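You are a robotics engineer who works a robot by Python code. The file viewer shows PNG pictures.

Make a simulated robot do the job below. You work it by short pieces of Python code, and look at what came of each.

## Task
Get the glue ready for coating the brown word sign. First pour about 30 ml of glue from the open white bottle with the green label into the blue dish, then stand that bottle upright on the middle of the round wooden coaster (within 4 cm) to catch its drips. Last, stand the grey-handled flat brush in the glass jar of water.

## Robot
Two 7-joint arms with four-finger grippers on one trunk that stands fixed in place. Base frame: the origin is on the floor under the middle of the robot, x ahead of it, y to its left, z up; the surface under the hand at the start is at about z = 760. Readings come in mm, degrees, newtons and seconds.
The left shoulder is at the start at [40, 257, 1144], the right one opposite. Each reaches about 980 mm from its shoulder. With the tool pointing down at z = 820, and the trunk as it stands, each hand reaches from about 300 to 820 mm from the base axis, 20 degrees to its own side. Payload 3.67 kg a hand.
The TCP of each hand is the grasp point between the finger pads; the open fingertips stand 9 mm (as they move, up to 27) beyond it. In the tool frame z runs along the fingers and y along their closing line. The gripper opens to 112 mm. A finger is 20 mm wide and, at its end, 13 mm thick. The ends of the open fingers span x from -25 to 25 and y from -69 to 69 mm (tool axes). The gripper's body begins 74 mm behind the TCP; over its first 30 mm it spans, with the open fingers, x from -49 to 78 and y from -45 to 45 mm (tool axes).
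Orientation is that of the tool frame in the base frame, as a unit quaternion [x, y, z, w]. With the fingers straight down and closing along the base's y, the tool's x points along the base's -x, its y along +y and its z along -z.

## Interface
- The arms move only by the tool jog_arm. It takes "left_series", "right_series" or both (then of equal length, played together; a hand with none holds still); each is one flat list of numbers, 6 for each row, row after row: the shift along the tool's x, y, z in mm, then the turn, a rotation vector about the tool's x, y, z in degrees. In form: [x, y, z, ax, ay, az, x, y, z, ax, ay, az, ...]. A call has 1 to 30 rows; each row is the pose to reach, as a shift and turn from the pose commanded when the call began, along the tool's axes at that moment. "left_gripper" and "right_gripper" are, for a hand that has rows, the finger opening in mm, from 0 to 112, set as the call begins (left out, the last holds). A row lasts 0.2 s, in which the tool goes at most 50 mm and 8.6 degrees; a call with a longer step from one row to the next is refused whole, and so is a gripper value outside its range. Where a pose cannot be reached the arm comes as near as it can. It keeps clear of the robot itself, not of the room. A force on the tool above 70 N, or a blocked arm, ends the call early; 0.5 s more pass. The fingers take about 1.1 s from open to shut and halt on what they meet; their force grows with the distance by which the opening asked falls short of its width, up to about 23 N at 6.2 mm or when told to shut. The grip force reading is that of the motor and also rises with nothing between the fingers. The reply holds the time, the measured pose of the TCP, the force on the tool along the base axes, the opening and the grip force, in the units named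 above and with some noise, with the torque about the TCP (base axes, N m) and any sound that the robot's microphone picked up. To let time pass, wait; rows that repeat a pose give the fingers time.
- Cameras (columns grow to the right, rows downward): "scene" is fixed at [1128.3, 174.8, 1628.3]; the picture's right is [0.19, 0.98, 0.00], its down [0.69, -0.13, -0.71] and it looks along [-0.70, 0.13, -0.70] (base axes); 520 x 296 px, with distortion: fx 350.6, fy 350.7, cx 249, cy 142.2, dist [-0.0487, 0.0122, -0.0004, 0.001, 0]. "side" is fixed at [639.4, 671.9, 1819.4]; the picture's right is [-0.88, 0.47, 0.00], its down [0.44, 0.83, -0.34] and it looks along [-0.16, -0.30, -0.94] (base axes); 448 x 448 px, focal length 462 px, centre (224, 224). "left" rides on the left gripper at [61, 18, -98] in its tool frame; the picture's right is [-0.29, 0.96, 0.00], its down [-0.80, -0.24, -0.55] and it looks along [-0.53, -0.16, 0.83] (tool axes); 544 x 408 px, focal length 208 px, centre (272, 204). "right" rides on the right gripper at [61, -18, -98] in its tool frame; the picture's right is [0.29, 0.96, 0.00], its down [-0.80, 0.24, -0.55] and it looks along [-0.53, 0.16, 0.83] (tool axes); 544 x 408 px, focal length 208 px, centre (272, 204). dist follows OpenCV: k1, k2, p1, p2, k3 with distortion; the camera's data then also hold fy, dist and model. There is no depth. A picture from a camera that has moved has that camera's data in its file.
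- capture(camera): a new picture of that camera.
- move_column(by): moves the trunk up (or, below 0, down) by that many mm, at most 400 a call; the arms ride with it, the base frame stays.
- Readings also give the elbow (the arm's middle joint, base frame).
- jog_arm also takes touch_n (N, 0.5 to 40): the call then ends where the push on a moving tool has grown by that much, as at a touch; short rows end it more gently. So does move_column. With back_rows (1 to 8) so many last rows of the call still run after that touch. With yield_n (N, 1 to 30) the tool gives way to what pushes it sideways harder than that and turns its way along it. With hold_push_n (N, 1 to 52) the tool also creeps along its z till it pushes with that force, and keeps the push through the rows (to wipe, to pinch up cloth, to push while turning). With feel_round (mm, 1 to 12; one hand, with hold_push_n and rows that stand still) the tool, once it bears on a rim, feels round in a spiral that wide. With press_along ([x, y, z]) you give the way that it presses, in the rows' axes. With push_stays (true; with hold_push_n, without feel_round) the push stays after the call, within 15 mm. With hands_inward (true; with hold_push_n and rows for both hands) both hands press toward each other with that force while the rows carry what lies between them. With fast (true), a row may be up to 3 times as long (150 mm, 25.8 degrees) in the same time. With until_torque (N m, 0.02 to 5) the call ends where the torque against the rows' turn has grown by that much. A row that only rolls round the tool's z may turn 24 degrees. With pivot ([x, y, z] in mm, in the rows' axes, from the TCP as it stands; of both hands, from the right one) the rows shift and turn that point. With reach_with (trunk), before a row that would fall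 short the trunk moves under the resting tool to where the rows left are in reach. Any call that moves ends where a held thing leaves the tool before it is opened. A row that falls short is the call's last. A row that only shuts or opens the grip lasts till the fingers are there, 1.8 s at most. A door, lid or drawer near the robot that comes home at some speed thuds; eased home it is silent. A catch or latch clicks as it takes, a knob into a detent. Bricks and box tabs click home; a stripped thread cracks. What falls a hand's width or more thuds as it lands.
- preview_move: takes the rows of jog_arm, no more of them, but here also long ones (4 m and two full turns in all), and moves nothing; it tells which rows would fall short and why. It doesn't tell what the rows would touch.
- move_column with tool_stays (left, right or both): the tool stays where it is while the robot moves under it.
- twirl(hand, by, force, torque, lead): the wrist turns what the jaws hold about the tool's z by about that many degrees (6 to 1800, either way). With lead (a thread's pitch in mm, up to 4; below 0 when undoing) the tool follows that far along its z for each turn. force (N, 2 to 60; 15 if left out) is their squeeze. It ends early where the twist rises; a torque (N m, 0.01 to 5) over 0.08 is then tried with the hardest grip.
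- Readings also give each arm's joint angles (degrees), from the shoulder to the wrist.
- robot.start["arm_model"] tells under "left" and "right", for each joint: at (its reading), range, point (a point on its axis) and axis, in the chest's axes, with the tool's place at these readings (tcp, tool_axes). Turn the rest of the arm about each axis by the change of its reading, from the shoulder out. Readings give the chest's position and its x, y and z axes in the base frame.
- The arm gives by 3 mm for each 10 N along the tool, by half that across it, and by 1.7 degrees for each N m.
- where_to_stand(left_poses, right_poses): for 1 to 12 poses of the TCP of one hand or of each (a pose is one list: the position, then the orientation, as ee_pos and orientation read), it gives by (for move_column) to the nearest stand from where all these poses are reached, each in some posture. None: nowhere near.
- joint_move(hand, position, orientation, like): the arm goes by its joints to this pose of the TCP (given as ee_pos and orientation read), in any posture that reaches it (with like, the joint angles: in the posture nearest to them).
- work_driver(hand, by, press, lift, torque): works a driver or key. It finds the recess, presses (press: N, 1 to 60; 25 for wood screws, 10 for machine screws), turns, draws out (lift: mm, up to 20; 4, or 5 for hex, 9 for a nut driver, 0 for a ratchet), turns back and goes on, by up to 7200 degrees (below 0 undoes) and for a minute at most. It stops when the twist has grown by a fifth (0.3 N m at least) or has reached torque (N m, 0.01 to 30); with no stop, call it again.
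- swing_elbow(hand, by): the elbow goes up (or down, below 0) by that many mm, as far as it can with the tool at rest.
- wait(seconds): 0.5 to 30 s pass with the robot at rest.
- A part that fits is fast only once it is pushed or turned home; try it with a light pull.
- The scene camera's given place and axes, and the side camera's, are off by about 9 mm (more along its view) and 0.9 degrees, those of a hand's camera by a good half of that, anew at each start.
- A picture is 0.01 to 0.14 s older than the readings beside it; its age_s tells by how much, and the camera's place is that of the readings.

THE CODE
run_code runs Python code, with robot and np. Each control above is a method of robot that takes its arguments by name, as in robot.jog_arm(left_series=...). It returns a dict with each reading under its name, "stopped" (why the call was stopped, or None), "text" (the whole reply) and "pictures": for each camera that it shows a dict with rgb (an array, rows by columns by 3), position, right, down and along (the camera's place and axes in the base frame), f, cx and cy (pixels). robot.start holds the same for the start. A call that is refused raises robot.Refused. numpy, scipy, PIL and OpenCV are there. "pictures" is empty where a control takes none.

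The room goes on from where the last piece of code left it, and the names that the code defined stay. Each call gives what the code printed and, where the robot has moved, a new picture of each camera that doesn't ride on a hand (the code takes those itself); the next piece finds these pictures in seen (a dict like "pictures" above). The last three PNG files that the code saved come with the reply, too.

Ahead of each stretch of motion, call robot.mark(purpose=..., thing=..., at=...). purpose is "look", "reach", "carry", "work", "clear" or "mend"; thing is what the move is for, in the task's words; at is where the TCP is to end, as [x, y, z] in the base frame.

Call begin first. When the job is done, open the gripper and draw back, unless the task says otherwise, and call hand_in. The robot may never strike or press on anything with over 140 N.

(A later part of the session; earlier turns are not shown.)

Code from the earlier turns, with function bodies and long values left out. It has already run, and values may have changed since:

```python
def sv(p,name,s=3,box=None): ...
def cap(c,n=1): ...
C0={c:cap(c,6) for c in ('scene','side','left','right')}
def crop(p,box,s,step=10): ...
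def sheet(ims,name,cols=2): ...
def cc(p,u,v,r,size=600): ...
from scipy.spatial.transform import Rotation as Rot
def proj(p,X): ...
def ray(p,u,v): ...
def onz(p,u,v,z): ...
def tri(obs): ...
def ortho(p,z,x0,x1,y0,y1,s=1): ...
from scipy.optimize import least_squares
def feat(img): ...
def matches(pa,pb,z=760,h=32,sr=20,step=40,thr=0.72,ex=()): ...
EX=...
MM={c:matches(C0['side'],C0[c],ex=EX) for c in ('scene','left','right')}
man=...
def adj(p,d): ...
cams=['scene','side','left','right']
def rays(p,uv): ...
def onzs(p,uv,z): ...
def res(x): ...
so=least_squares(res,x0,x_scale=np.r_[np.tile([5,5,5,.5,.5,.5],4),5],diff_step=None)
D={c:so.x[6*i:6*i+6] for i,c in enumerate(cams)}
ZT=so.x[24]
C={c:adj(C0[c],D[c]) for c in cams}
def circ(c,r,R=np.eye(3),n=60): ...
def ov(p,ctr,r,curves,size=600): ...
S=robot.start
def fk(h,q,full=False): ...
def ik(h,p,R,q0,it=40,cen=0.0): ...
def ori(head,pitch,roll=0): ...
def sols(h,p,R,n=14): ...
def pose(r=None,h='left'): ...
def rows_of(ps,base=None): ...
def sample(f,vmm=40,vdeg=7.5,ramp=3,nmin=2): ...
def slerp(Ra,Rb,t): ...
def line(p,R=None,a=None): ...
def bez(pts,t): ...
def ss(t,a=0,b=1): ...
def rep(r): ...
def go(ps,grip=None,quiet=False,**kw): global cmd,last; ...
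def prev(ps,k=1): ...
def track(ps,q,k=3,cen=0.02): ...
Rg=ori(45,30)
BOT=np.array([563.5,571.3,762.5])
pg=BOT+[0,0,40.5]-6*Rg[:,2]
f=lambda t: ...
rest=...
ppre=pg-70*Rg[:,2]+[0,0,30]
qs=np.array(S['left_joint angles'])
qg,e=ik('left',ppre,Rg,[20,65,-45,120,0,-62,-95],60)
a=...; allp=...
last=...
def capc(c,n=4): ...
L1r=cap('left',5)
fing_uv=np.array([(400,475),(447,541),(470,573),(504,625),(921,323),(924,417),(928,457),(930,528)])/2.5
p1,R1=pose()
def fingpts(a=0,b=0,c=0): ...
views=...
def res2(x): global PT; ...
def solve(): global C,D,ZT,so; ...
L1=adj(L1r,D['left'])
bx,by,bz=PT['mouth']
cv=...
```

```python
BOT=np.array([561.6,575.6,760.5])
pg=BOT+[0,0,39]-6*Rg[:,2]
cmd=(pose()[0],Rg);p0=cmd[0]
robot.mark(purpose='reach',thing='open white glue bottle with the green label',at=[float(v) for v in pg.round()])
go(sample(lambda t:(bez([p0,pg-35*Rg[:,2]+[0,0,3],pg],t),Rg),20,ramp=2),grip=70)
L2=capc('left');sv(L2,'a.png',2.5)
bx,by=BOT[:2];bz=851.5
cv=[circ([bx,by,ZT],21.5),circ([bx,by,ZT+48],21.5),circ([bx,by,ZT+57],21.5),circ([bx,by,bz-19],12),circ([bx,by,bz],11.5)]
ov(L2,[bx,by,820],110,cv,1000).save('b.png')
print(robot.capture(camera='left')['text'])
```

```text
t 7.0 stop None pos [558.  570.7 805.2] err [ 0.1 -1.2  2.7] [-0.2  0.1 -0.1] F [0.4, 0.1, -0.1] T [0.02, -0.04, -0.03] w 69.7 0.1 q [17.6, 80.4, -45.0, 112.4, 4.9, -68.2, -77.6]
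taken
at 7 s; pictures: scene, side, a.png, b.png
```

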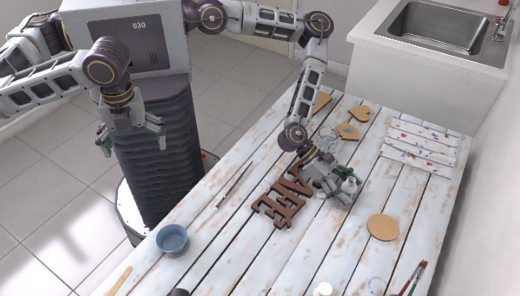

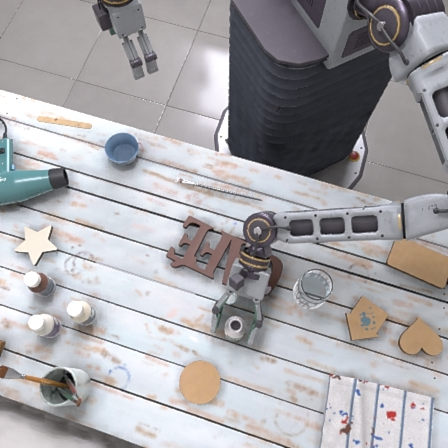

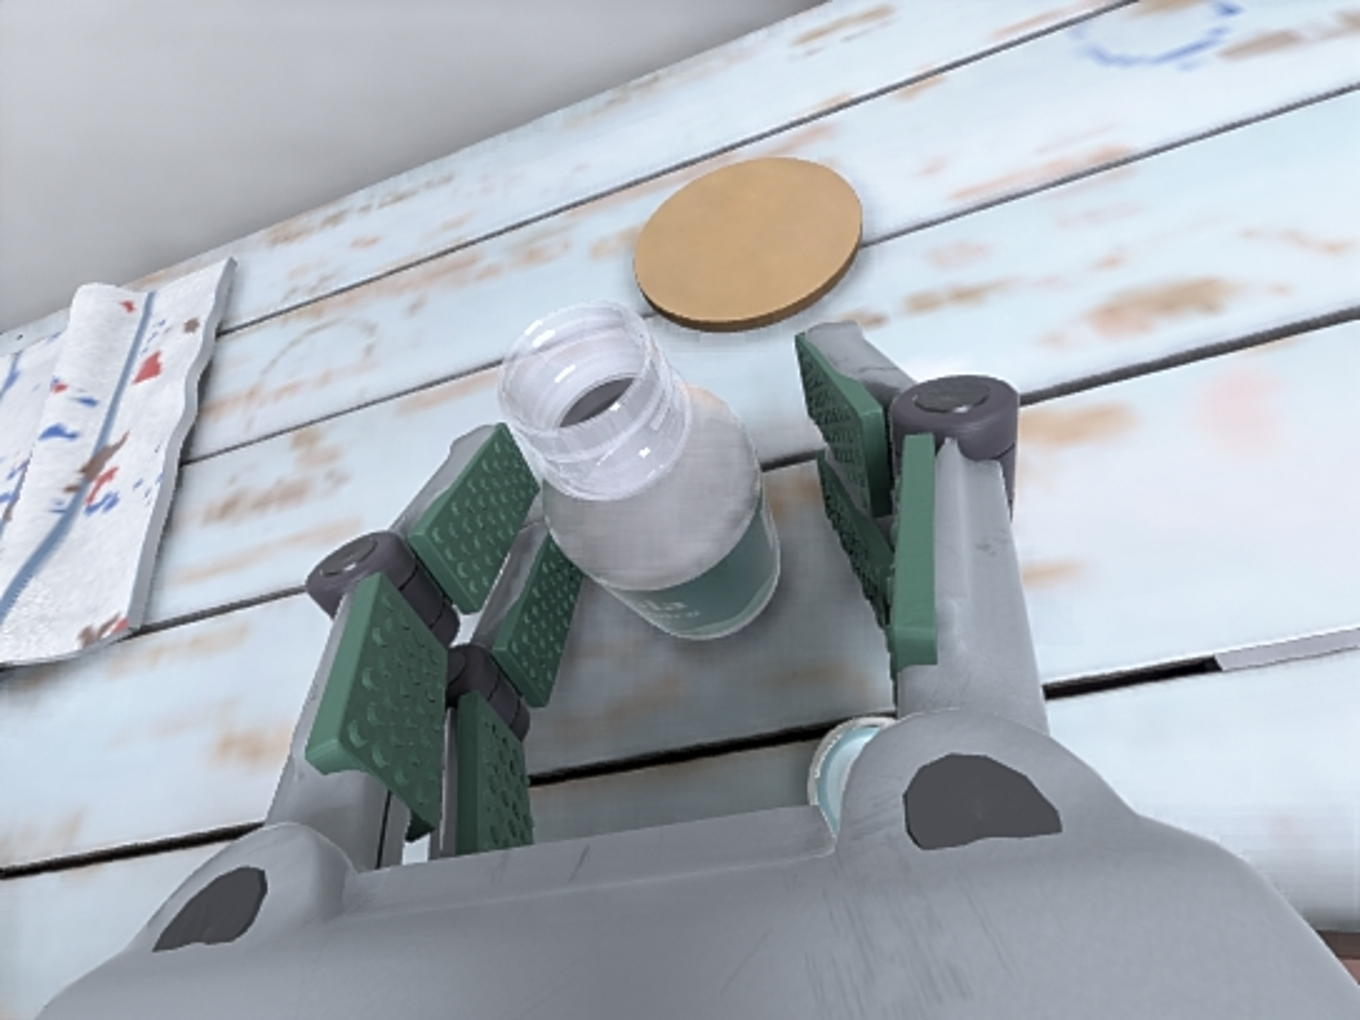

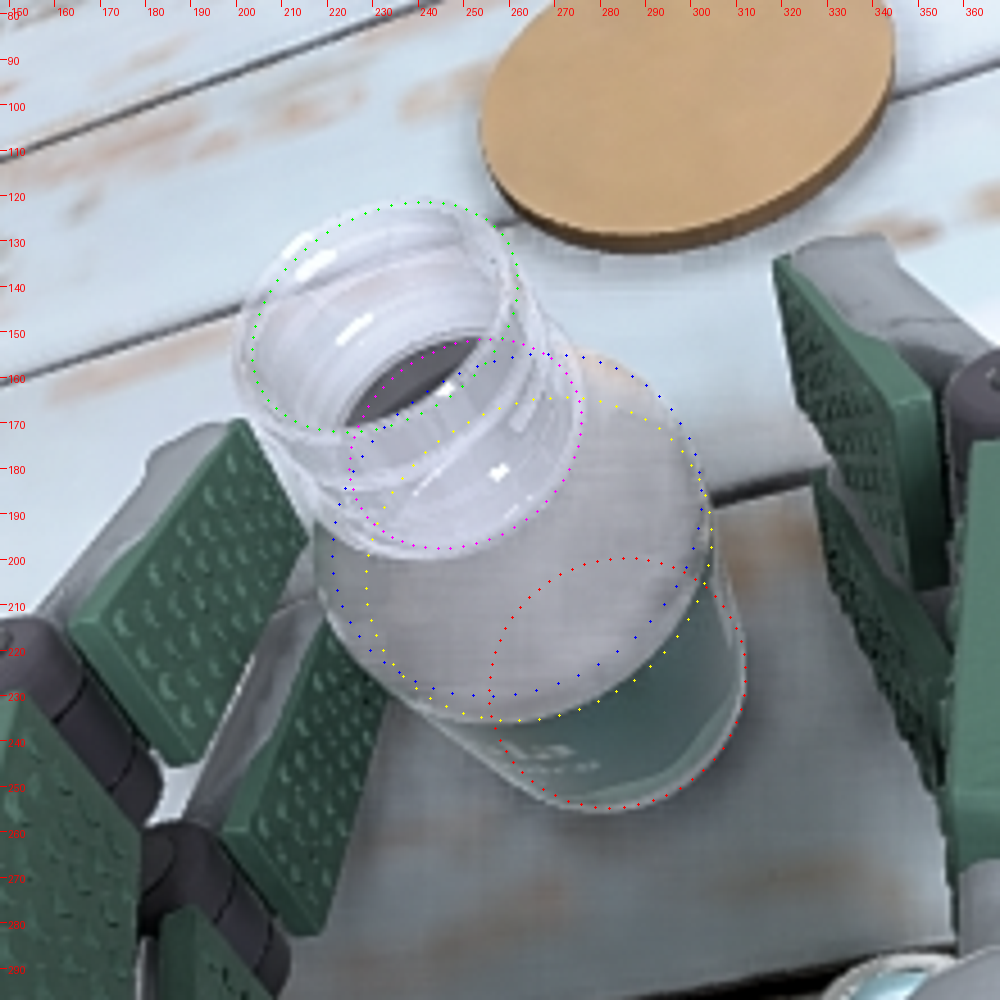

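```python
w0=robot.wait(seconds=1.5);print(w0['text'][:600]);print({k:v for k,v in w0.items() if 'force' in k})
cmd=(pg+[-0.2,-1.0,2.75],Rg)
BOT=np.array([561.3,575.9,760.5]);pg=BOT+[0,0,39]-5*Rg[:,2]
go([(pg,Rg)]*4,grip=37.5);print(last['text'][:500])
L3=capc('left');sv(L3,'a.png',2.5)
```

```text
t: 8.5
left_ee_pos: [558.1, 570.8, 805.2]
left_orientation: [0.801, 0.331, 0.461, -0.19]
left_force: [-0.5, 0.1, 0.3]
left_mean force: [0.06, 0.16, 0.14]
left_ft_torque: [0.0, -0.02, -0.03]
left_gripper_width: 69.7
left_grip_force: 0.0
left_joint angles: [17.6, 80.3, -45.0, 112.3, 5.0, -68.1, -77.6]
left_elbow: [85.7, 597.6, 1072.7]
right_ee_pos: [507.1, 16.9, 1067.3]
right_orientation: [0.0, 1.0, -0.001, -0.001]
right_force: [0.3, 0.3, -0.2]
right_mean force: [0.01, -0.04, -0.19]
right_ft_torque: [-0.04, -0.01, -0.01]
right_gripper_width: 111.6
right_grip_force: 0.0
right_joint angles: [90.7,
{'left_force': [-0.5, 0.1, 0.3], 'left_mean force': [0.06, 0.16, 0.14], 'left_grip_force': 0.0, 'right_force': [0.3, 0.3, -0.2], 'right_mean force': [0.01, -0.04, -0.19], 'right_grip_force': 0.0}
t 9.6 stop None pos [558.7 572.9 802.8] err [0.5 0.1 0.8] [-0.2  0.2 -0.1] F [1.0, 0.3, 0.4] T [0.0, 0.01, 0.01] w 44.1 22.5 q [17.5, 80.2, -45.1, 111.9, 4.9, -67.7, -77.6]
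t: 9.6
left_ee_pos: [558.7, 572.9, 802.8]
left_orientation: [0.801, 0.331, 0.46, -0.19]
left_force: [1.0, 0.3, 0.4]
left_mean force: [-0.05, 0.01, 0.06]
left_ft_torque: [0.0, 0.01, 0.01]
left_gripper_width: 44.1
left_grip_force: 22.5
left_joint angles: [17.5, 80.2, -45.1, 111.9, 4.9, -67.7, -77.6]
left_elbow: [86.8, 597.7, 1072.2]
right_ee_pos: [507.1, 16.8, 1067.3]
right_orientation: [0.0, 1.0, -0.001, -0.001]
right_force: [0.0, 0.1, 0.1]
right_mean force: [0.03, -0.23, 0.34]
right_ft_torque: [
at 10 s; pictures: scene, side, a.png
```

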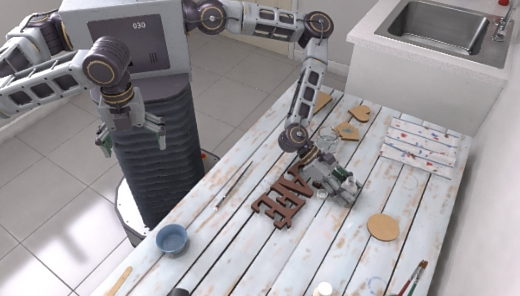

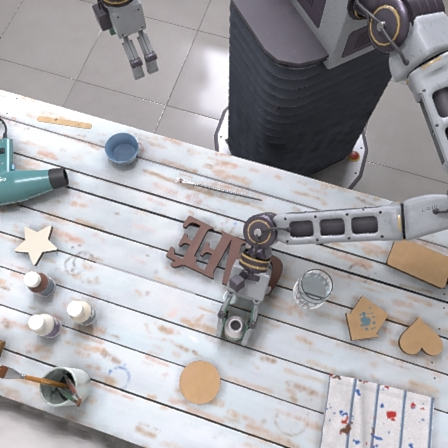

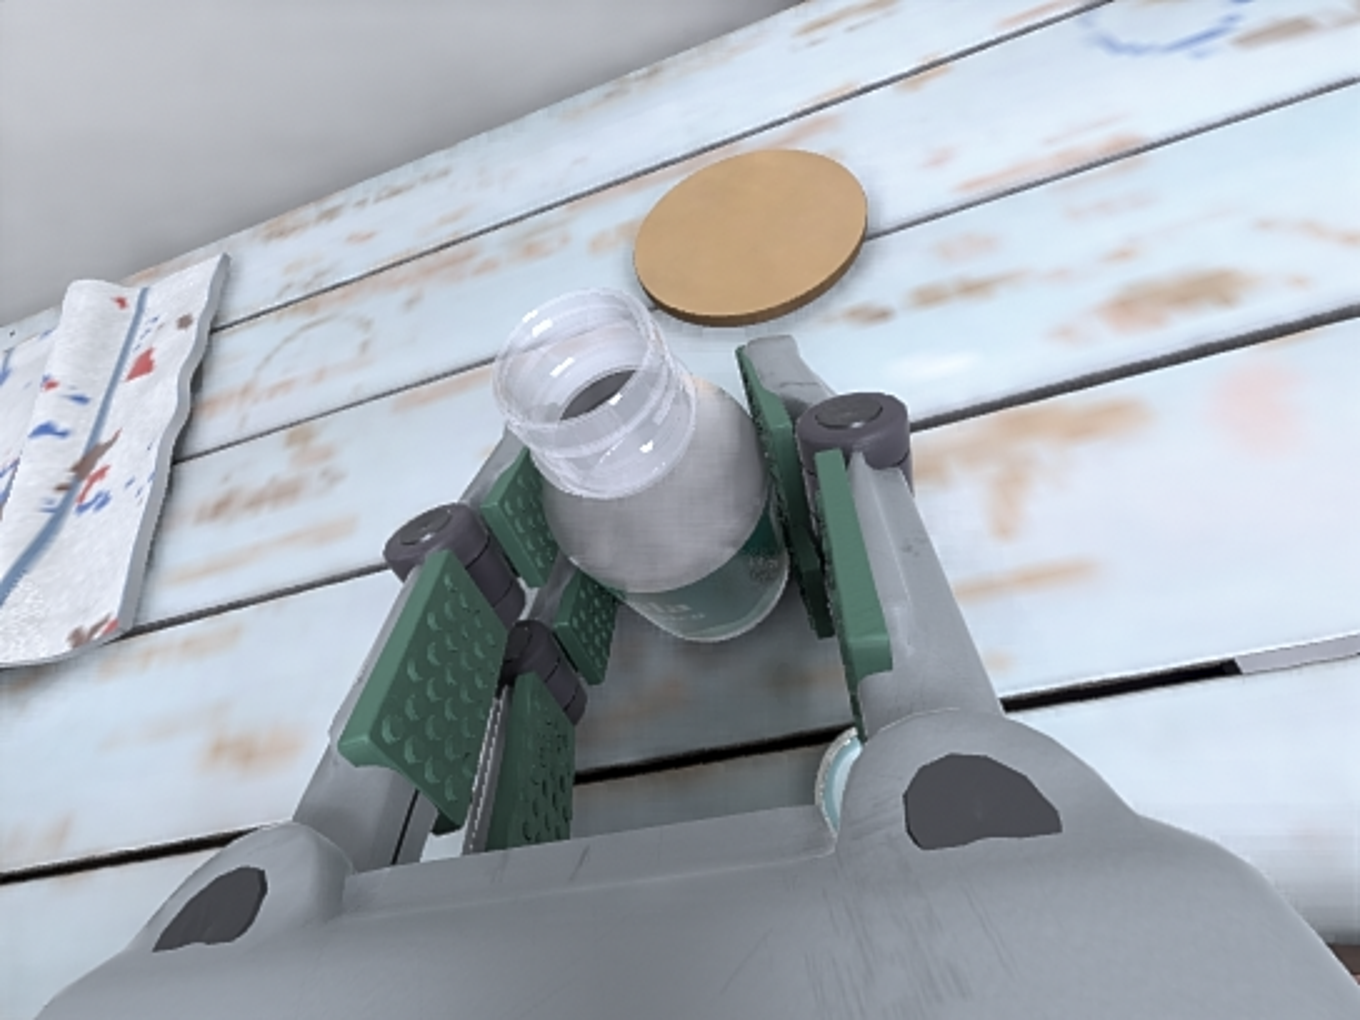

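```python
pG,RG=pose()
b_t=RG.T@[0,0,1.];m_t=RG.T@(np.array([561.2,576,851.5])-pG)
DISH=np.array([606,50.2,792.]);print(b_t,m_t)
def botpts():
    e1=np.array([0,1.,0]);e2=np.cross(b_t,e1);Rb=np.stack([e1,e2,b_t],1)
    return np.vstack([circ(m_t-b_t*d,r,Rb,24) for d,r in [(0,12.5),(10,13),(19,13),(26,18),(33,22.5),(45,22.5),(60,22.5),(75,22.5),(91,22.5)]])
def box(x,y,z,n=4): return np.array([[a,b,c] for a in np.linspace(*x,n) for b in np.linspace(*y,n) for c in np.linspace(*z,n)])
HP=np.vstack([box((-25,25),(22,38),(-15,26)),box((-25,25),(-38,-22),(-15,26)),box((-28,28),(-48,48),(-74,-15)),box((-49,78),(-45,45),(-125,-74),6),box((-55,55),(-55,55),(-270,-125))])
BP=botpts()
def clear(p,R):
    o=[]
    for Q in (BP,HP):
        W=p+Q@R.T;r=np.hypot(*(W[:,:2]-DISH[:2]).T)
        o+=[W[:,2].min()-760.5,np.hypot(np.maximum(r-42,0),np.maximum(W[:,2]-792,0)).min()]
    return np.round(o)
HEAD=-25
def pourR(th):
    lo,hi=0,175
    for i in range(30):
        m=(lo+hi)/2
        if (ori(HEAD,30,-m)@b_t)[2]>np.cos(np.radians(th)): lo=m
        else: hi=m
    return ori(HEAD,30,-lo)
def pour(th):
    R=pourR(th);b=R@b_t
    bb=pourR(max(th,5))@b_t;a=np.r_[bb[:2],0];a/=np.linalg.norm(a)
    dn=a*np.cos(np.radians(th))-np.array([0,0,1])*np.sin(np.radians(th))
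    zl=np.interp(th,[0,20,40,55,70,85,100,120],[890,868,845,830,820,816,814,812])
    back=np.interp(th,[0,20,40,55,70,120],[45,28,14,9,8,6])
    lip=np.r_[DISH[:2],zl]-a*back
    return lip-11.5*dn-R@m_t,R
def handcam(p,R):
    q=dict(L3);q['position']=p+R@RG.T@(L3['position']-pG)
    for k in('right','down','along'):q[k]=R@RG.T@L3[k]
    return q
for th in (0,20,40,55,70,85,100,115):
    p,R=pour(th);uv=proj(handcam(p,R),circ([606,50,774],32))
    print(th,p.round(),(R@b_t).round(2),clear(p,R),uv.min(0).round(),uv.max(0).round())
p0=cmd[0];pe,Re=pour(0)
def fc(t): return bez([p0,p0+[0,0,110],p0+[10,-60,90],pe+[0,200,40],pe],t),ori(45+(HEAD-45)*ss(t,0.2,1.0),30)
path2=sample(fc,32,6,4);print(len(path2));print(np.array([p for p,R in path2]).round())
prev(path2[::-1][::2][::-1]+[pour(t) for t in (15,30,45,60,75,90,105)])
```

```text
[ 8.63682871e-01  1.40159502e-04 -5.04035593e-01] [ 44.05690896  -0.42438395 -21.12720216]
0 [583.  -2. 841.] [-0.  0.  1.] [38.  7. 46. 15.] [197. 221.] [265. 295.]
20 [585.  -2. 826.] [0.11 0.32 0.94] [18.  2. 20.  0.] [145. 197.] [234. 279.]
40 [590.  -3. 816.] [0.14 0.63 0.77] [8. 2. 4. 0.] [100. 162.] [216. 259.]
55 [595.  -5. 813.] [0.1  0.81 0.57] [8. 3. 0. 0.] [ 68. 125.] [206. 240.]
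70 [602.  -8. 816.] [0.01 0.94 0.34] [18.  5.  7.  0.] [37. 78.] [197. 218.]
85 [610.  -7. 826.] [-0.13  0.99  0.09] [37. 10. 15.  0.] [16. 25.] [190. 192.]
100 [620.  -0. 837.] [-0.32  0.93 -0.17] [48. 17. 24.  4.] [  9. -37.] [194. 158.]
115 [634.  16. 847.] [-0.59  0.69 -0.42] [51. 20. 40. 18.] [  29. -108.] [231. 106.]
24
[[558. 573. 808.]
 [558. 572. 821.]
 [559. 568. 839.]
 [560. 556. 861.]
 [563. 529. 876.]
 [565. 498. 883.]
 [567. 467. 885.]
 [569. 436. 886.]
 [571. 405. 885.]
 [572. 373. 884.]
 [574. 342. 882.]
 [575. 310. 880.]
 [576. 279. 877.]
 [577. 248. 875.]
 [579. 216. 872.]
 [579. 185. 868.]
 [580. 154. 865.]
 [581. 123. 861.]
 [582.  92. 857.]
 [582.  60. 852.]
 [582.  36. 848.]
 [583.  17. 845.]
 [583.   5. 842.]
 [583.  -2. 841.]]
19 every row is in reach
at 10 s; pictures: scene, side
```

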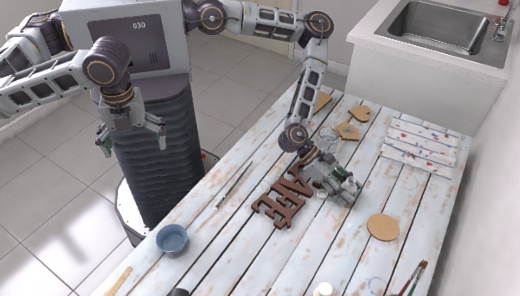

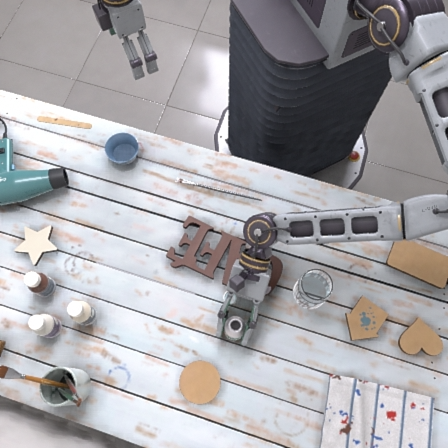

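```python
TH=[0,20,40,55,70,85,100,120];ZL=[900,886,867,851,837,827,821,818]
def pour(th):
    R=pourR(th);b=R@b_t
    bb=pourR(max(th,5))@b_t;a=np.r_[bb[:2],0];a/=np.linalg.norm(a)
    dn=a*np.cos(np.radians(th))-np.array([0,0,1])*np.sin(np.radians(th))
    zl=np.interp(th,TH,ZL)
    back=np.interp(th,[0,20,40,55,70,120],[45,31,19,13,10,8])
    lip=np.r_[DISH[:2],zl]-a*back
    return lip-11.5*dn-R@m_t,R
cl=[]
for th in range(0,116,10):
    p,R=pour(th);cl.append(clear(p,R));print(th,p.round(),cl[-1])
assert np.min(cl)>=7
p0=cmd[0];pe,Re=pour(0)
def fc(t): return bez([p0,p0+[0,0,110],p0+[10,-60,90],pe+[0,200,40],pe],t),ori(45+(HEAD-45)*ss(t,0.3,1.0),30)
path2=sample(fc,32,6,4)
print([clear(*a)[[1,3]].min() for a in path2[-8:]])
print([round(np.hypot(np.maximum(np.hypot(*((p+HP@R.T)[:,:2]-[366,580]).T)-38,0),np.maximum((p+HP@R.T)[:,2]-856,0)).min()) for p,R in path2[:10]])
E0={c:capc(c,6) for c in ('scene','side','right')}
robot.mark(purpose='carry',thing='open white glue bottle, to the blue dish',at=[float(v) for v in pe.round()])
go(path2)
L4r=cap('left',4);L4=adj(L4r,D['left']);sv(L4,'a.png',2.5)
print(last['left_elbow'],last['right_ee_pos'])
```

```text
0 [583.  -2. 851.] [48. 17. 56. 25.]
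10 [582.  -3. 847.] [41. 10. 46. 14.]
20 [584.  -5. 844.] [36. 11. 38.  7.]
30 [586.  -7. 841.] [32. 18. 31.  2.]
40 [589.  -8. 838.] [30. 20. 26.  4.]
50 [593.  -9. 835.] [29. 21. 22.  6.]
60 [597. -10. 833.] [31. 22. 22.  2.]
70 [602. -10. 833.] [35. 20. 24.  0.]
80 [607. -10. 835.] [43. 22. 27.  2.]
90 [614.  -7. 839.] [54. 22. 27.  3.]
100 [621.  -2. 844.] [55. 24. 31.  9.]
110 [630.   7. 850.] [58. 27. 40. 18.]
Traceback (most recent call last):
  File "code14", line 14, in <module>
    assert np.min(cl)>=7
           ^^^^^^^^^^^^^
AssertionError
at 10 s; pictures: none, as the robot has not moved
```

```python
for th in range(20,101,10):
    p,R=pour(th);W=p+HP@R.T;r=np.hypot(*(W[:,:2]-DISH[:2]).T);d=np.hypot(np.maximum(r-42,0),np.maximum(W[:,2]-792,0))
    print(th,[(HP[i].round().tolist(),round(d[i])) for i in d.argsort()[:3]])
sd=capc('side');sc=capc('scene')
sheet([ov(sd,pG+RG@[0,0,-60],55,[pG+HP@RG.T],800),ov(sc,pG+RG@[0,0,-60],50,[pG+HP@RG.T],800)],'a.png')
```

```text
20 [([-25.0, -38.0, 26.0], 7), ([-25.0, -33.0, 26.0], 8), ([-25.0, -27.0, 26.0], 11)]
30 [([-25.0, -38.0, 26.0], 2), ([-25.0, -38.0, 12.0], 6), ([-25.0, -33.0, 26.0], 7)]
40 [([-8.0, -38.0, 26.0], 4), ([-8.0, -33.0, 26.0], 9), ([-25.0, -38.0, 12.0], 10)]
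50 [([8.0, -38.0, 26.0], 6), ([-8.0, -38.0, 12.0], 7), ([-8.0, -38.0, 26.0], 8)]
60 [([8.0, -38.0, 26.0], 2), ([25.0, -38.0, 26.0], 5), ([8.0, -38.0, 12.0], 7)]
70 [([25.0, -38.0, 26.0], 0), ([25.0, -33.0, 26.0], 3), ([25.0, -38.0, 12.0], 5)]
80 [([25.0, -38.0, 26.0], 2), ([25.0, -38.0, 12.0], 2), ([25.0, -33.0, 26.0], 3)]
90 [([25.0, -38.0, 12.0], 3), ([25.0, -33.0, 12.0], 7), ([28.0, -48.0, -15.0], 7)]
100 [([25.0, -38.0, 12.0], 9), ([25.0, -33.0, 12.0], 11), ([28.0, -48.0, -15.0], 12)]
at 10 s; pictures: a.png
```

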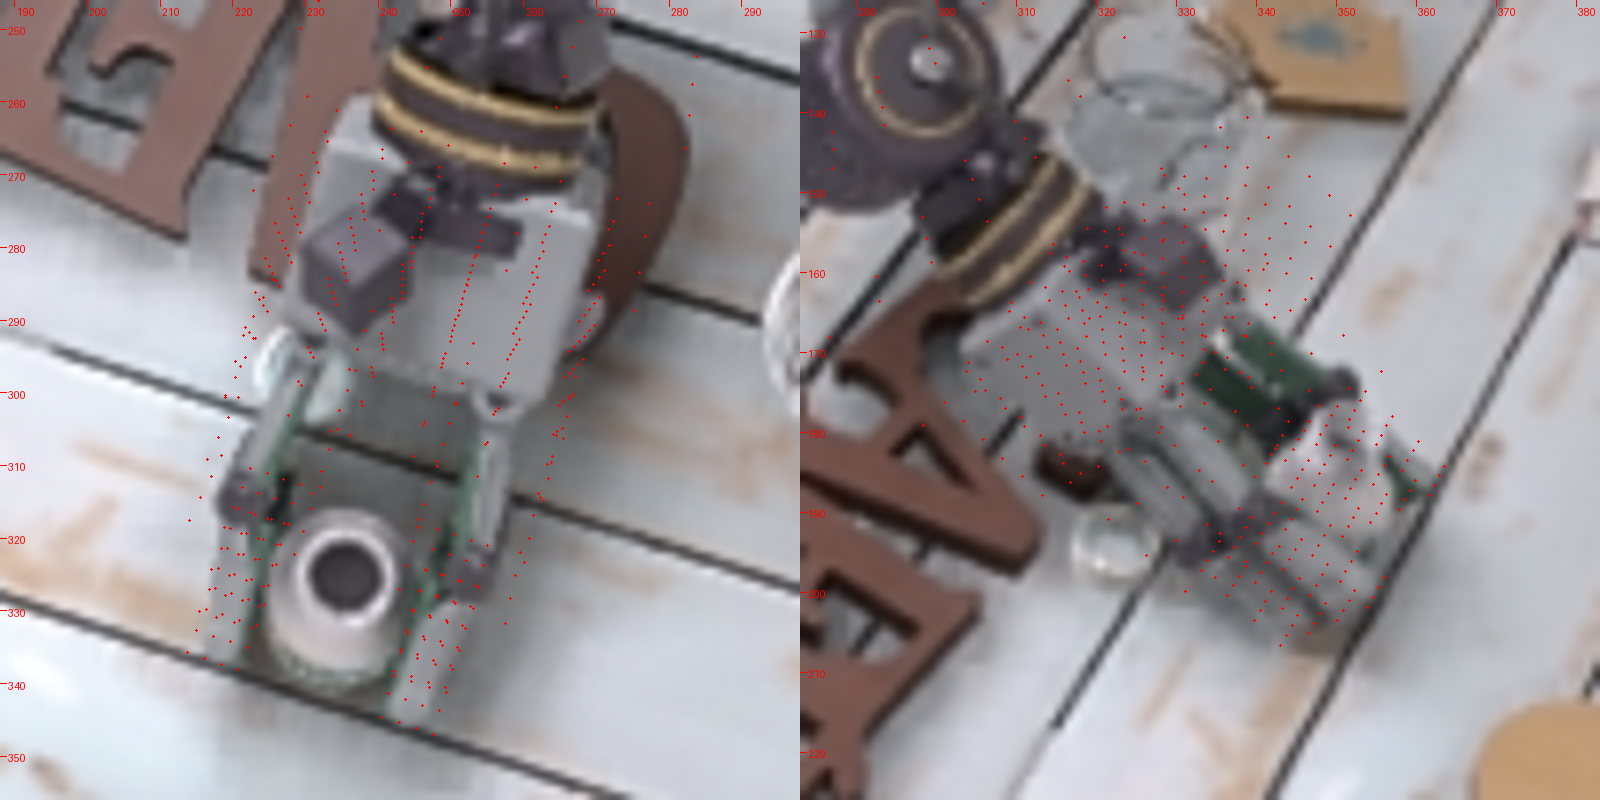

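```python
TH=[0,20,30,40,55,70,85,100,120];ZL=[902,890,883,873,858,844,832,822,818]
def lipof(th):
    bb=pourR(max(th,5))@b_t;a=np.r_[bb[:2],0];a/=np.linalg.norm(a)
    return np.r_[DISH[:2],np.interp(th,TH,ZL)]-a*np.interp(th,[0,20,40,55,70,120],[45,32,21,15,13,11]),a
def pour(th):
    R=pourR(th);lip,a=lipof(th)
    dn=a*np.cos(np.radians(th))-np.array([0,0,1])*np.sin(np.radians(th))
    return lip-11.5*dn-R@m_t,R
cl=[]
for th in range(0,116,10):
    p,R=pour(th);cl.append(clear(p,R));lip,a=lipof(th);W=p+HP[:192]@R.T;W=W[W[:,2]<lip[2]]
    print(th,p.round(),cl[-1],np.hypot(*(W-lip)[:,:2].T).min().round())
assert np.min(cl)>=7
p0=cmd[0];pe,Re=pour(0)
def fc(t): return bez([p0,p0+[0,0,110],p0+[10,-60,90],pe+[0,200,40],pe],t),ori(45+(HEAD-45)*ss(t,0.3,1.0),30)
path2=sample(fc,32,6,4)
c1=[clear(*a)[[1,3]].min() for a in path2[-8:]]
c2=[round(np.hypot(np.maximum(np.hypot(*((p+HP@R.T)[:,:2]-[366,580]).T)-38,0),np.maximum((p+HP@R.T)[:,2]-856,0)).min()) for p,R in path2[:10]]
print(c1,c2);assert min(c1)>10 and min(c2)>25
E0={c:capc(c,6) for c in ('scene','side','right')}
robot.mark(purpose='carry',thing='open white glue bottle, to the blue dish',at=[float(v) for v in pe.round()])
go(path2)
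L4r=cap('left',4);L4=adj(L4r,D['left']);sv(L4,'a.png',2.5)
print(last['left_elbow'],last['right_ee_pos'])
```

```text
0 [583.  -2. 853.] [50. 19. 58. 27.] 4.0
10 [582.  -3. 850.] [44. 13. 49. 17.] 2.0
20 [583.  -6. 848.] [40. 14. 42. 11.] 2.0
30 [586.  -8. 847.] [38. 22. 37.  6.] 4.0
40 [589. -10. 844.] [36. 25. 32. 10.] 1.0
50 [593. -11. 842.] [36. 28. 29. 11.] 4.0
60 [597. -12. 840.] [38. 29. 29.  8.] 11.0
70 [602. -13. 840.] [42. 28. 31.  5.] 18.0
80 [607. -13. 841.] [49. 28. 33.  5.] 19.0
90 [614. -10. 843.] [57. 26. 31.  7.] 25.0
100 [622.  -5. 845.] [56. 25. 32. 12.] 29.0
110 [631.   5. 851.] [59. 27. 40. 20.] 33.0
Traceback (most recent call last):
  File "code16", line 14, in <module>
    assert np.min(cl)>=7
           ^^^^^^^^^^^^^
AssertionError
at 10 s; pictures: none, as the robot has not moved
```

```python
TH=[0,20,30,40,55,70,85,100,120];ZL=[905,895,888,878,863,849,837,825,820]
def lipof(th):
    bb=pourR(max(th,5))@b_t;a=np.r_[bb[:2],0];a/=np.linalg.norm(a)
    return np.r_[DISH[:2],np.interp(th,TH,ZL)]-a*np.interp(th,[0,20,40,55,70,120],[45,32,20,13,11,10]),a
cl=[clear(*pour(th)) for th in range(0,116,5)];print(np.min(cl,1))
assert np.min(cl)>=7
p0=cmd[0];pe,Re=pour(0)
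def fc(t): return bez([p0,p0+[0,0,110],p0+[10,-60,90],pe+[0,200,40],pe],t),ori(45+(HEAD-45)*ss(t,0.3,1.0),30)
path2=sample(fc,32,6,4)
c1=[clear(*a)[[1,3]].min() for a in path2[-8:]]
c2=[round(np.hypot(np.maximum(np.hypot(*((p+HP@R.T)[:,:2]-[366,580]).T)-38,0),np.maximum((p+HP@R.T)[:,2]-856,0)).min()) for p,R in path2[:10]]
print(c1,c2);assert min(c1)>10 and min(c2)>25
E0={c:capc(c,6) for c in ('scene','side','right')}
robot.mark(purpose='carry',thing='open white glue bottle, to the blue dish',at=[float(v) for v in pe.round()])
go(path2)
L4r=cap('left',4);L4=adj(L4r,D['left']);sv(L4,'a.png',2.5)
print(last['left_elbow'],last['right_ee_pos'])
```

```text
[22. 19. 17. 16. 16. 13. 11. 10. 12. 13. 13. 14. 12. 12. 10.  8.  7.  8.
 10. 11. 13. 17. 22. 27.]
[np.float64(58.0), np.float64(42.0), np.float64(37.0), np.float64(32.0), np.float64(29.0), np.float64(25.0), np.float64(23.0), np.float64(22.0)] [48, 49, 52, 66, 93, 115, 134, 152, 169, 184]
t 15.3 stop None pos [ 5.831e+02 -8.000e-01  8.583e+02] err [0.4 0.7 2. ] [-0.1  0.2  0.1] F [0.2, 0.3, -0.5] T [0.01, -0.03, -0.03] w 44.1 22.0 q [38.5, 36.2, -63.5, 118.7, 6.2, -58.6, -126.9]
[239.2, 440.2, 916.9] [507.6, 17.5, 1068.0]
at 15 s; pictures: scene, side, a.png
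```

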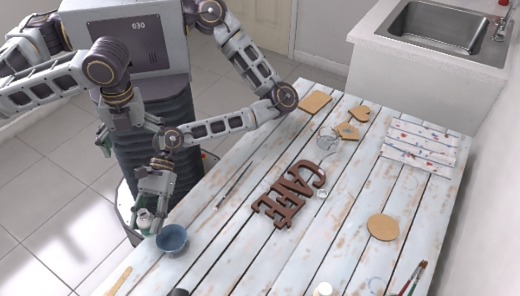

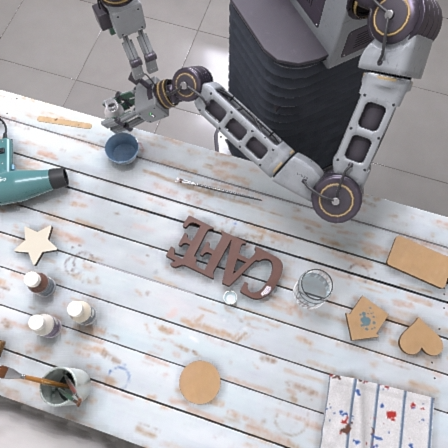

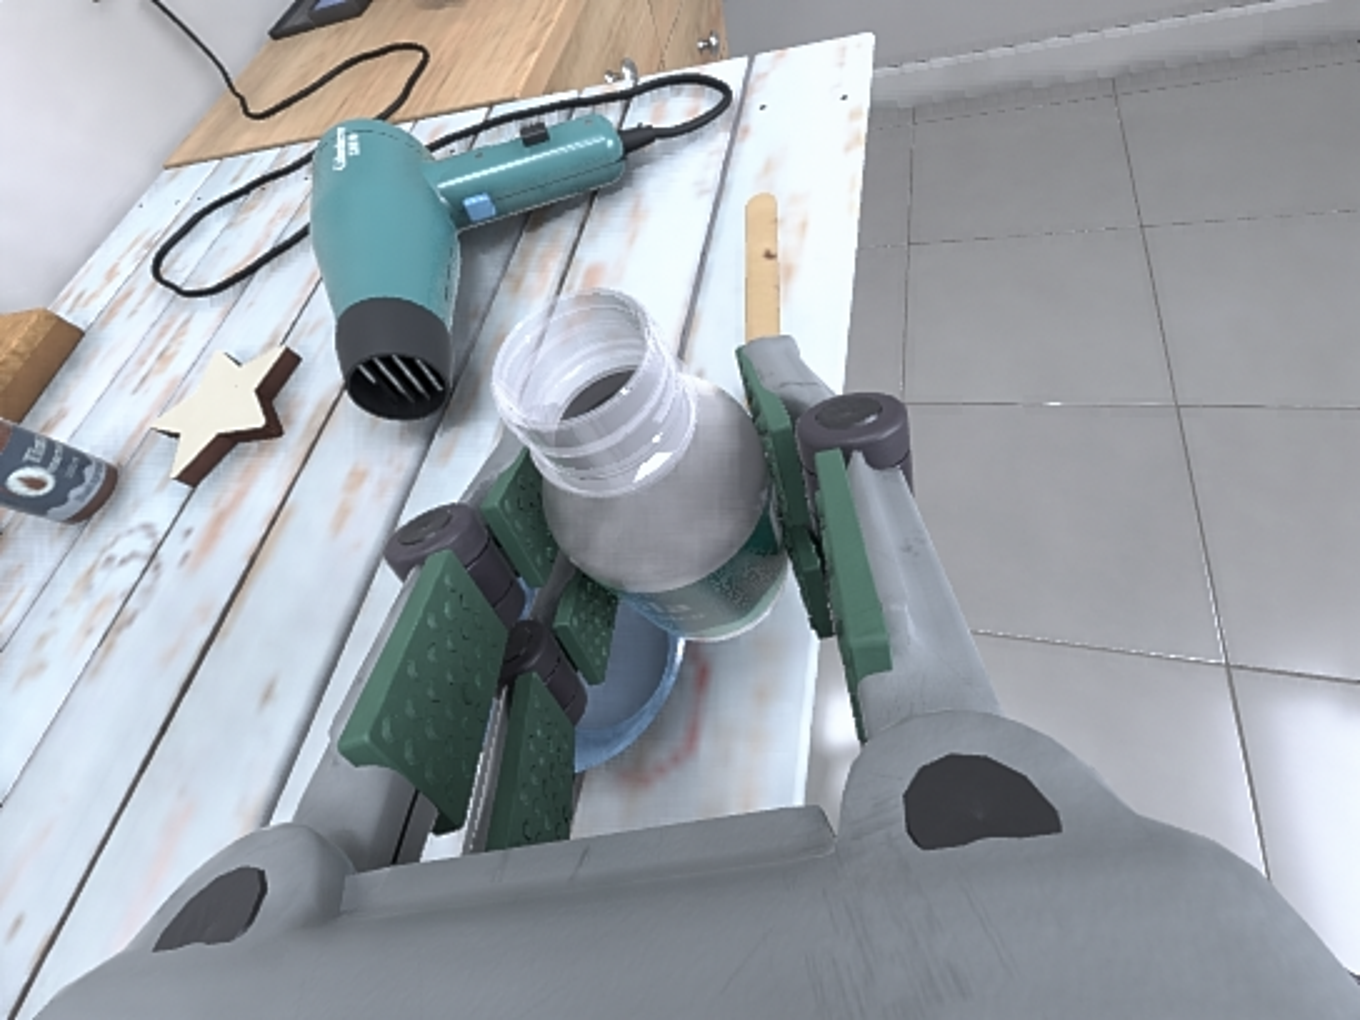

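```python
robot.mark(purpose='work',thing='pour about 30 ml of glue into the blue dish',at=[float(v) for v in pour(75)[0].round()])
th=0
def tilt(to,v=6,ramp=2,**k):
    global th
    a=th;pa=[pour(t) for t in np.linspace(a,to,31)]
    def f(t):
        i=min(29,int(t*30));u=t*30-i
        return pa[i][0]*(1-u)+pa[i+1][0]*u,slerp(pa[i][1],pa[i+1][1],u)
    r=go(sample(f,30,v,ramp,1),**k);th=to;return r
tilt(52);print(last['left_elbow'])
L5r=cap('left',3);L5=adj(L5r,D['left']);sv(L5,'a.png',2.5)
ov(L5,[606,50,778],95,[circ([606,50.2,792],41.8),circ([606,50.2,763.5],29)],1140).save('b.png')
```

```text
t 18.2 stop None pos [594.3  -9.8 847.2] err [ 0.7 -0.4  0.9] [ 0.1 -0.1 -0.1] F [-0.9, 0.1, -0.5] T [-0.02, -0.01, 0.0] w 44.1 22.7 q [20.8, 23.2, -45.5, 115.5, 2.8, -58.1, -86.4]
[179.7, 372.8, 840.7]
at 20 s; pictures: scene, side, a.png, b.png
```

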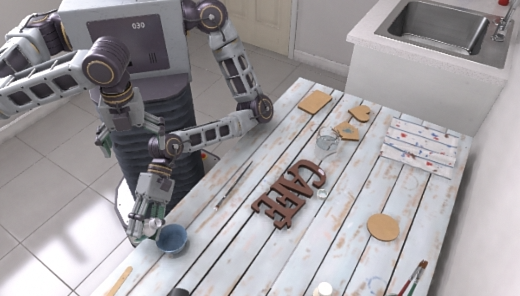

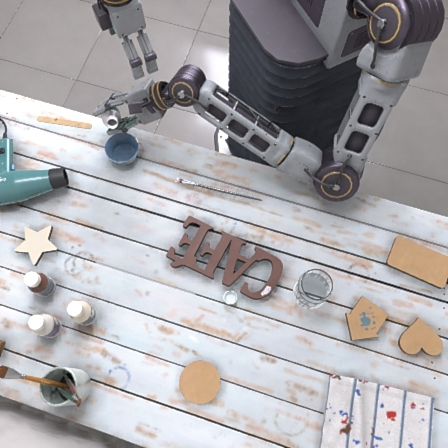

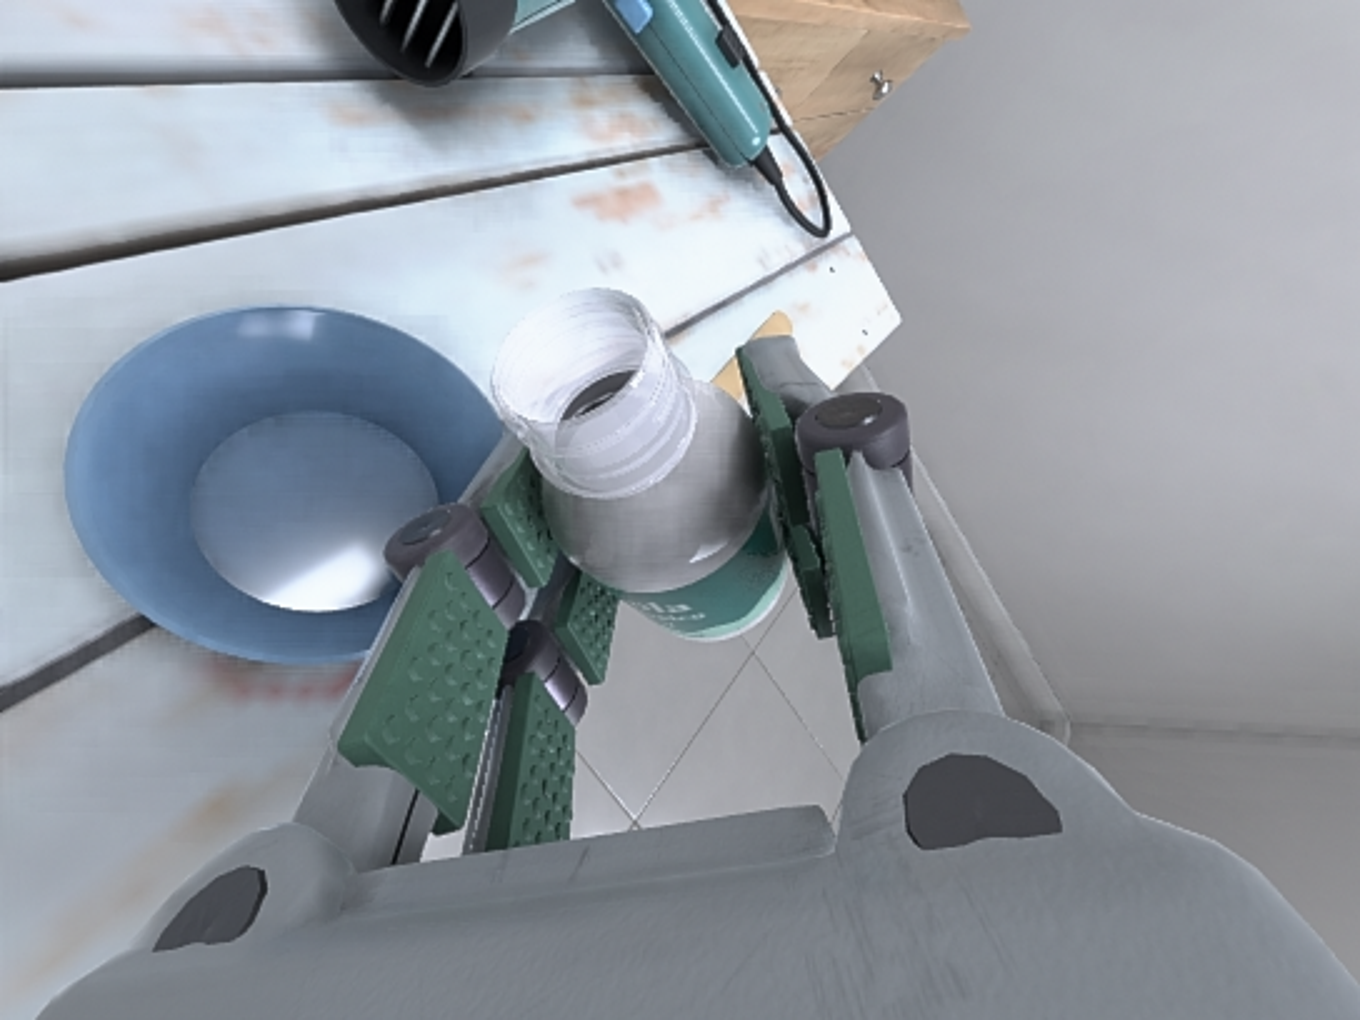

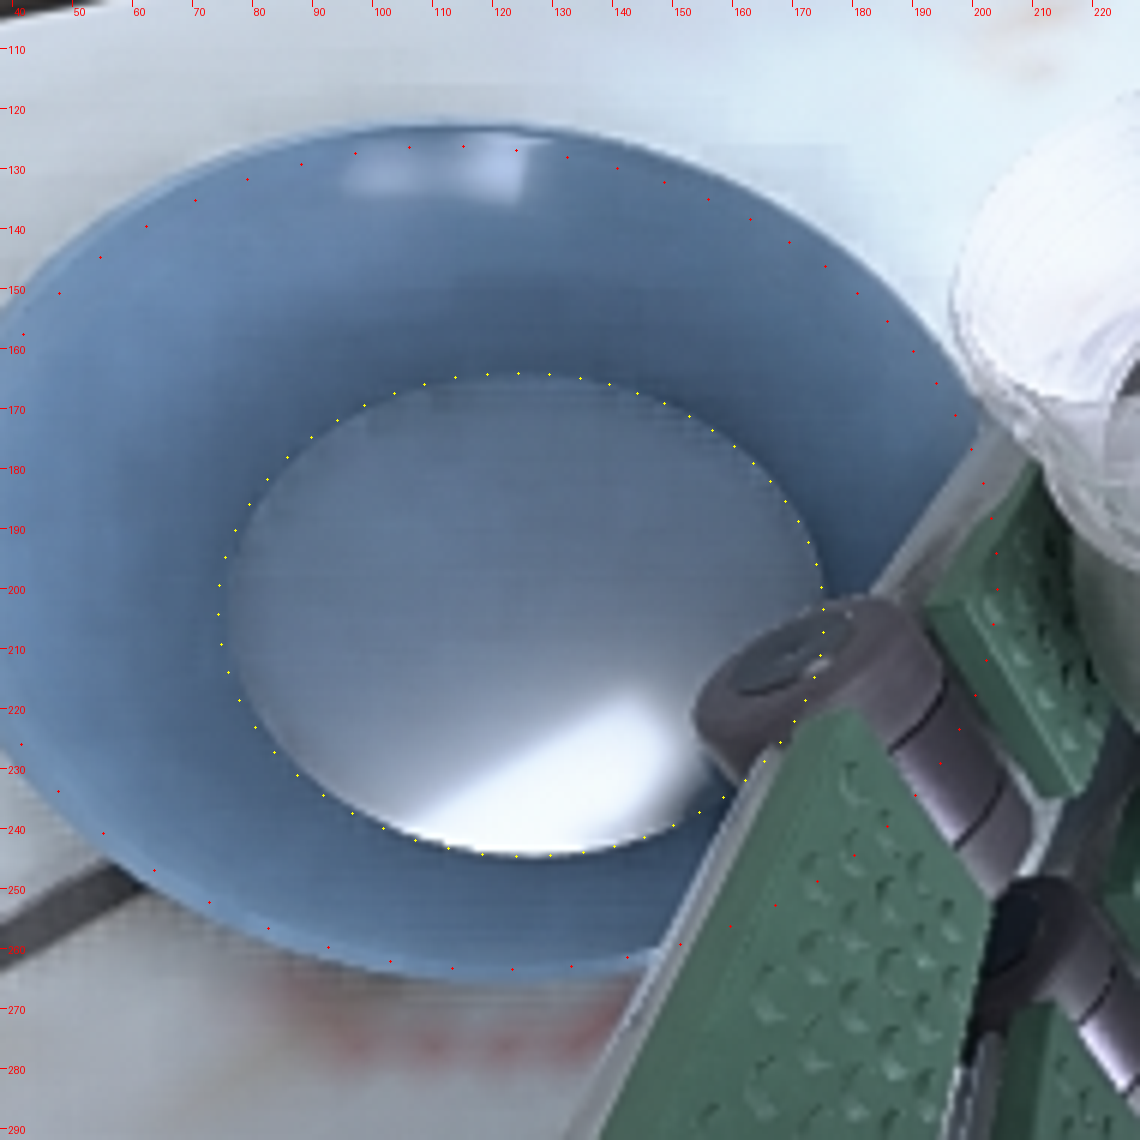

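```python
from scipy.ndimage import map_coordinates,gaussian_filter1d
def edgepts(p,c,r,dr,angs,chan,sign=0):
    img=chan(np.array(p['rgb'],float));out=[]
    rr=np.linspace(r-dr,r+dr,81)
    for a in np.radians(angs):
        X=np.array(c)+np.outer(rr,[np.cos(a),np.sin(a),0]);uv=proj(p,X)
        v=map_coordinates(img,[uv[:,1]-.5,uv[:,0]-.5],order=1,mode='nearest');g=gaussian_filter1d(v,3,order=1)
        g=np.abs(g) if sign==0 else g*sign
        out.append(uv[g.argmax()])
    return np.array(out)
def free(uv): 
    u,v=uv.T;return (u<192)&(u+0.6*(v-200)<176)&~((u>148)&(v>195))&(v>2)&(u>2)
red=lambda I:I[...,0];sat=lambda I:(I[...,2]-I[...,0])/I.sum(2)
rimL=edgepts(L5,[606,50.2,792],43,3,np.arange(0,360,5),red,1);rimL=rimL[free(rimL)]
botL=edgepts(L5,[606,50.2,763.5],28.7,2,np.arange(0,360,5),red,-1);botL=botL[free(botL)]
oth=[(E0[c],edgepts(E0[c],[606,50.2,792],43,5,an,red,1)) for c,an in (('right',np.arange(-120,121,10)),('scene',np.arange(100,300,10)),('side',np.arange(180,361,10)))]
def rs(x):
    cx,cy,rr,zr,rb,zb,dx,dy=x;r=[]
    r+=list((np.hypot(*(onzs(L5,rimL,zr)[:,:2]-[cx,cy]).T)-rr)/.3)
    r+=list((np.hypot(*(onzs(L5,botL,zb)[:,:2]-[cx,cy]).T)-rb)/.3)
    for p,e in oth: r+=list((np.hypot(*(onzs(p,e,zr)[:,:2]-[cx+dx,cy+dy]).T)-rr)/1.2)
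    return np.array(r+[dx/.6,dy/.6])
sd_=least_squares(rs,[606,50,43,792,28.6,763.5,0,0],loss='soft_l1');print(sd_.x.round(2),np.median(np.abs(sd_.fun)))
last=robot.swing_elbow(hand='left',by=70);rep(last);print(last['left_elbow'])
L6=capc('left',2);cx,cy,rr,zr,rb,zb=sd_.x[:6]
ov(L6,[606,40,790],125,[circ([cx,cy,zr],rr),circ([cx,cy,zb],rb)],1250).save('b.png')
```

```text
[605.61  49.75  42.37 796.89  28.5  765.45   1.39   1.58] 0.4981613152435009
t 26.1 stop None pos [594.1  -9.8 847.2] err [ 0.5 -0.4  0.9] [ 0.1 -0.1 -0.1] F [1.0, -1.1, -1.3] T [-0.01, 0.0, 0.03] w 44.1 22.3 q [38.9, 34.4, -64.4, 115.5, 5.1, -57.0, -65.9]
[240.7, 429.2, 916.3]
at 28 s; pictures: scene, side, b.png
```

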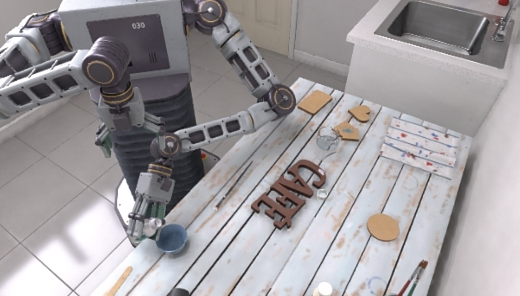

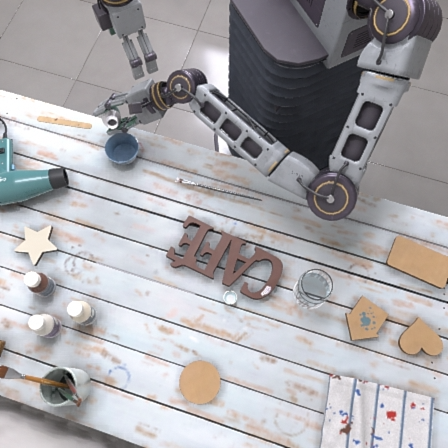

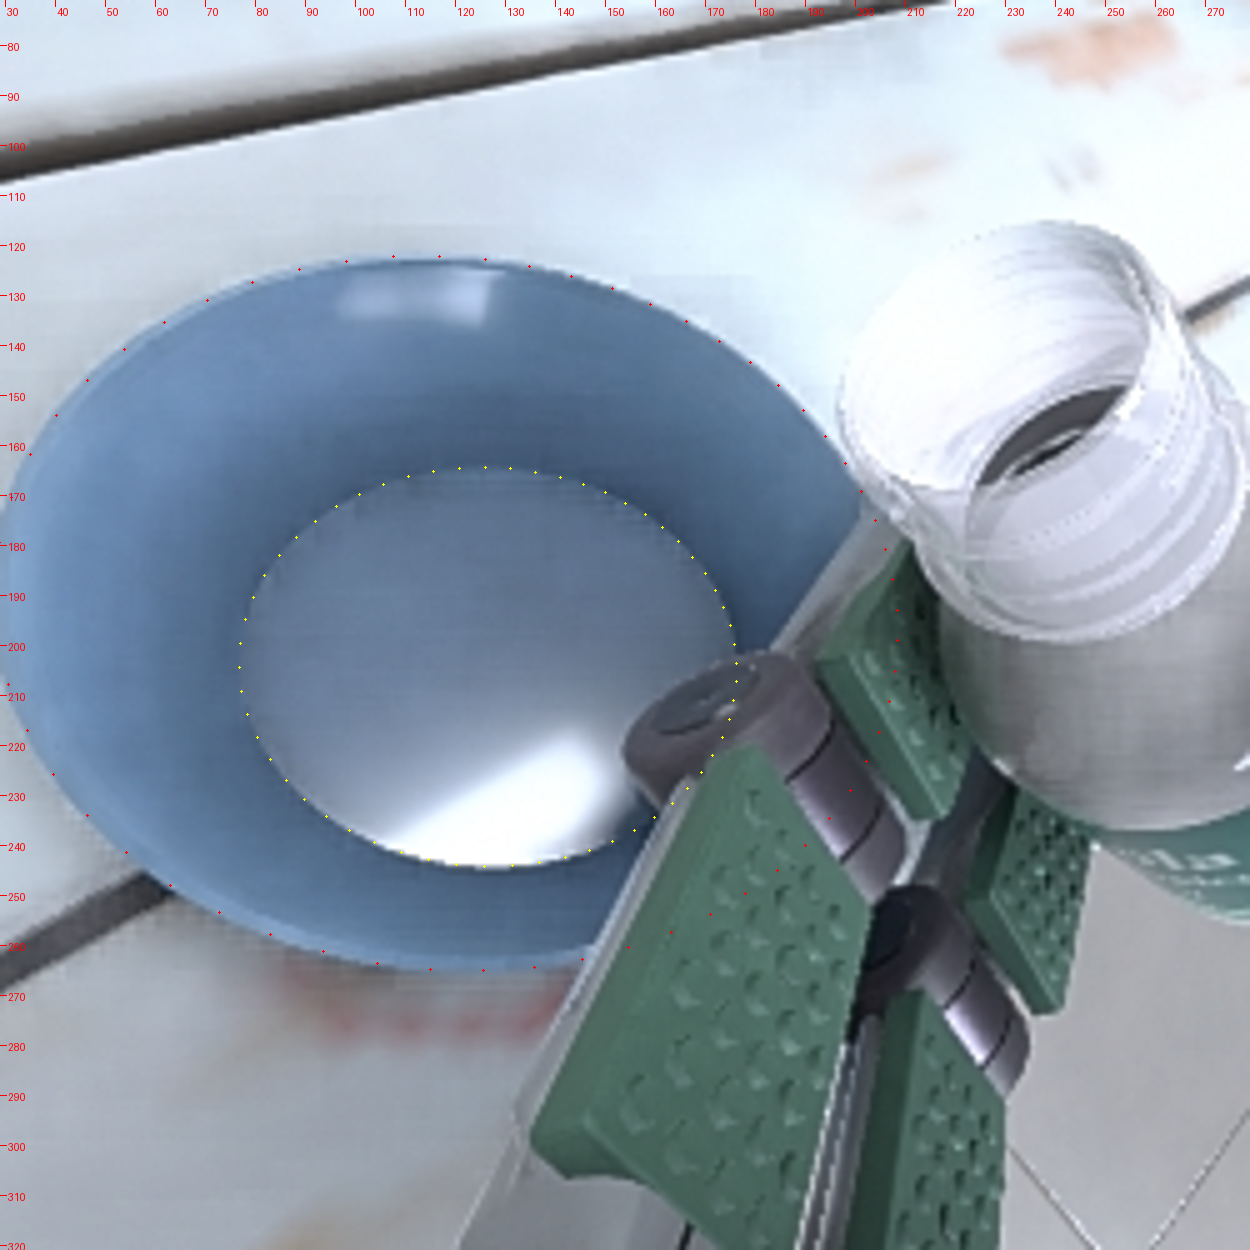

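```python
ZL=[905,896,890,880,864,852,840,828,822]
def look(name='b.png'):
    global LL
    LL=capc('left',1)
    crop(LL,(0,0,320,290),4,20).save(name);return LL
tilt(64,v=2.5,ramp=1);print(last['left_elbow']);look()
```

```text
t 33.6 stop None pos [598.5 -10.2 847.6] err [-0.2  0.7  0.2] [-0.2 -0.1  0.1] F [-1.4, 1.1, -1.5] T [0.0, -0.01, -0.01] w 44.1 22.4 q [34.8, 31.8, -59.5, 114.7, 5.0, -57.3, -55.9]
[230.5, 418.7, 896.7]
at 34 s; pictures: scene, side, b.png
```

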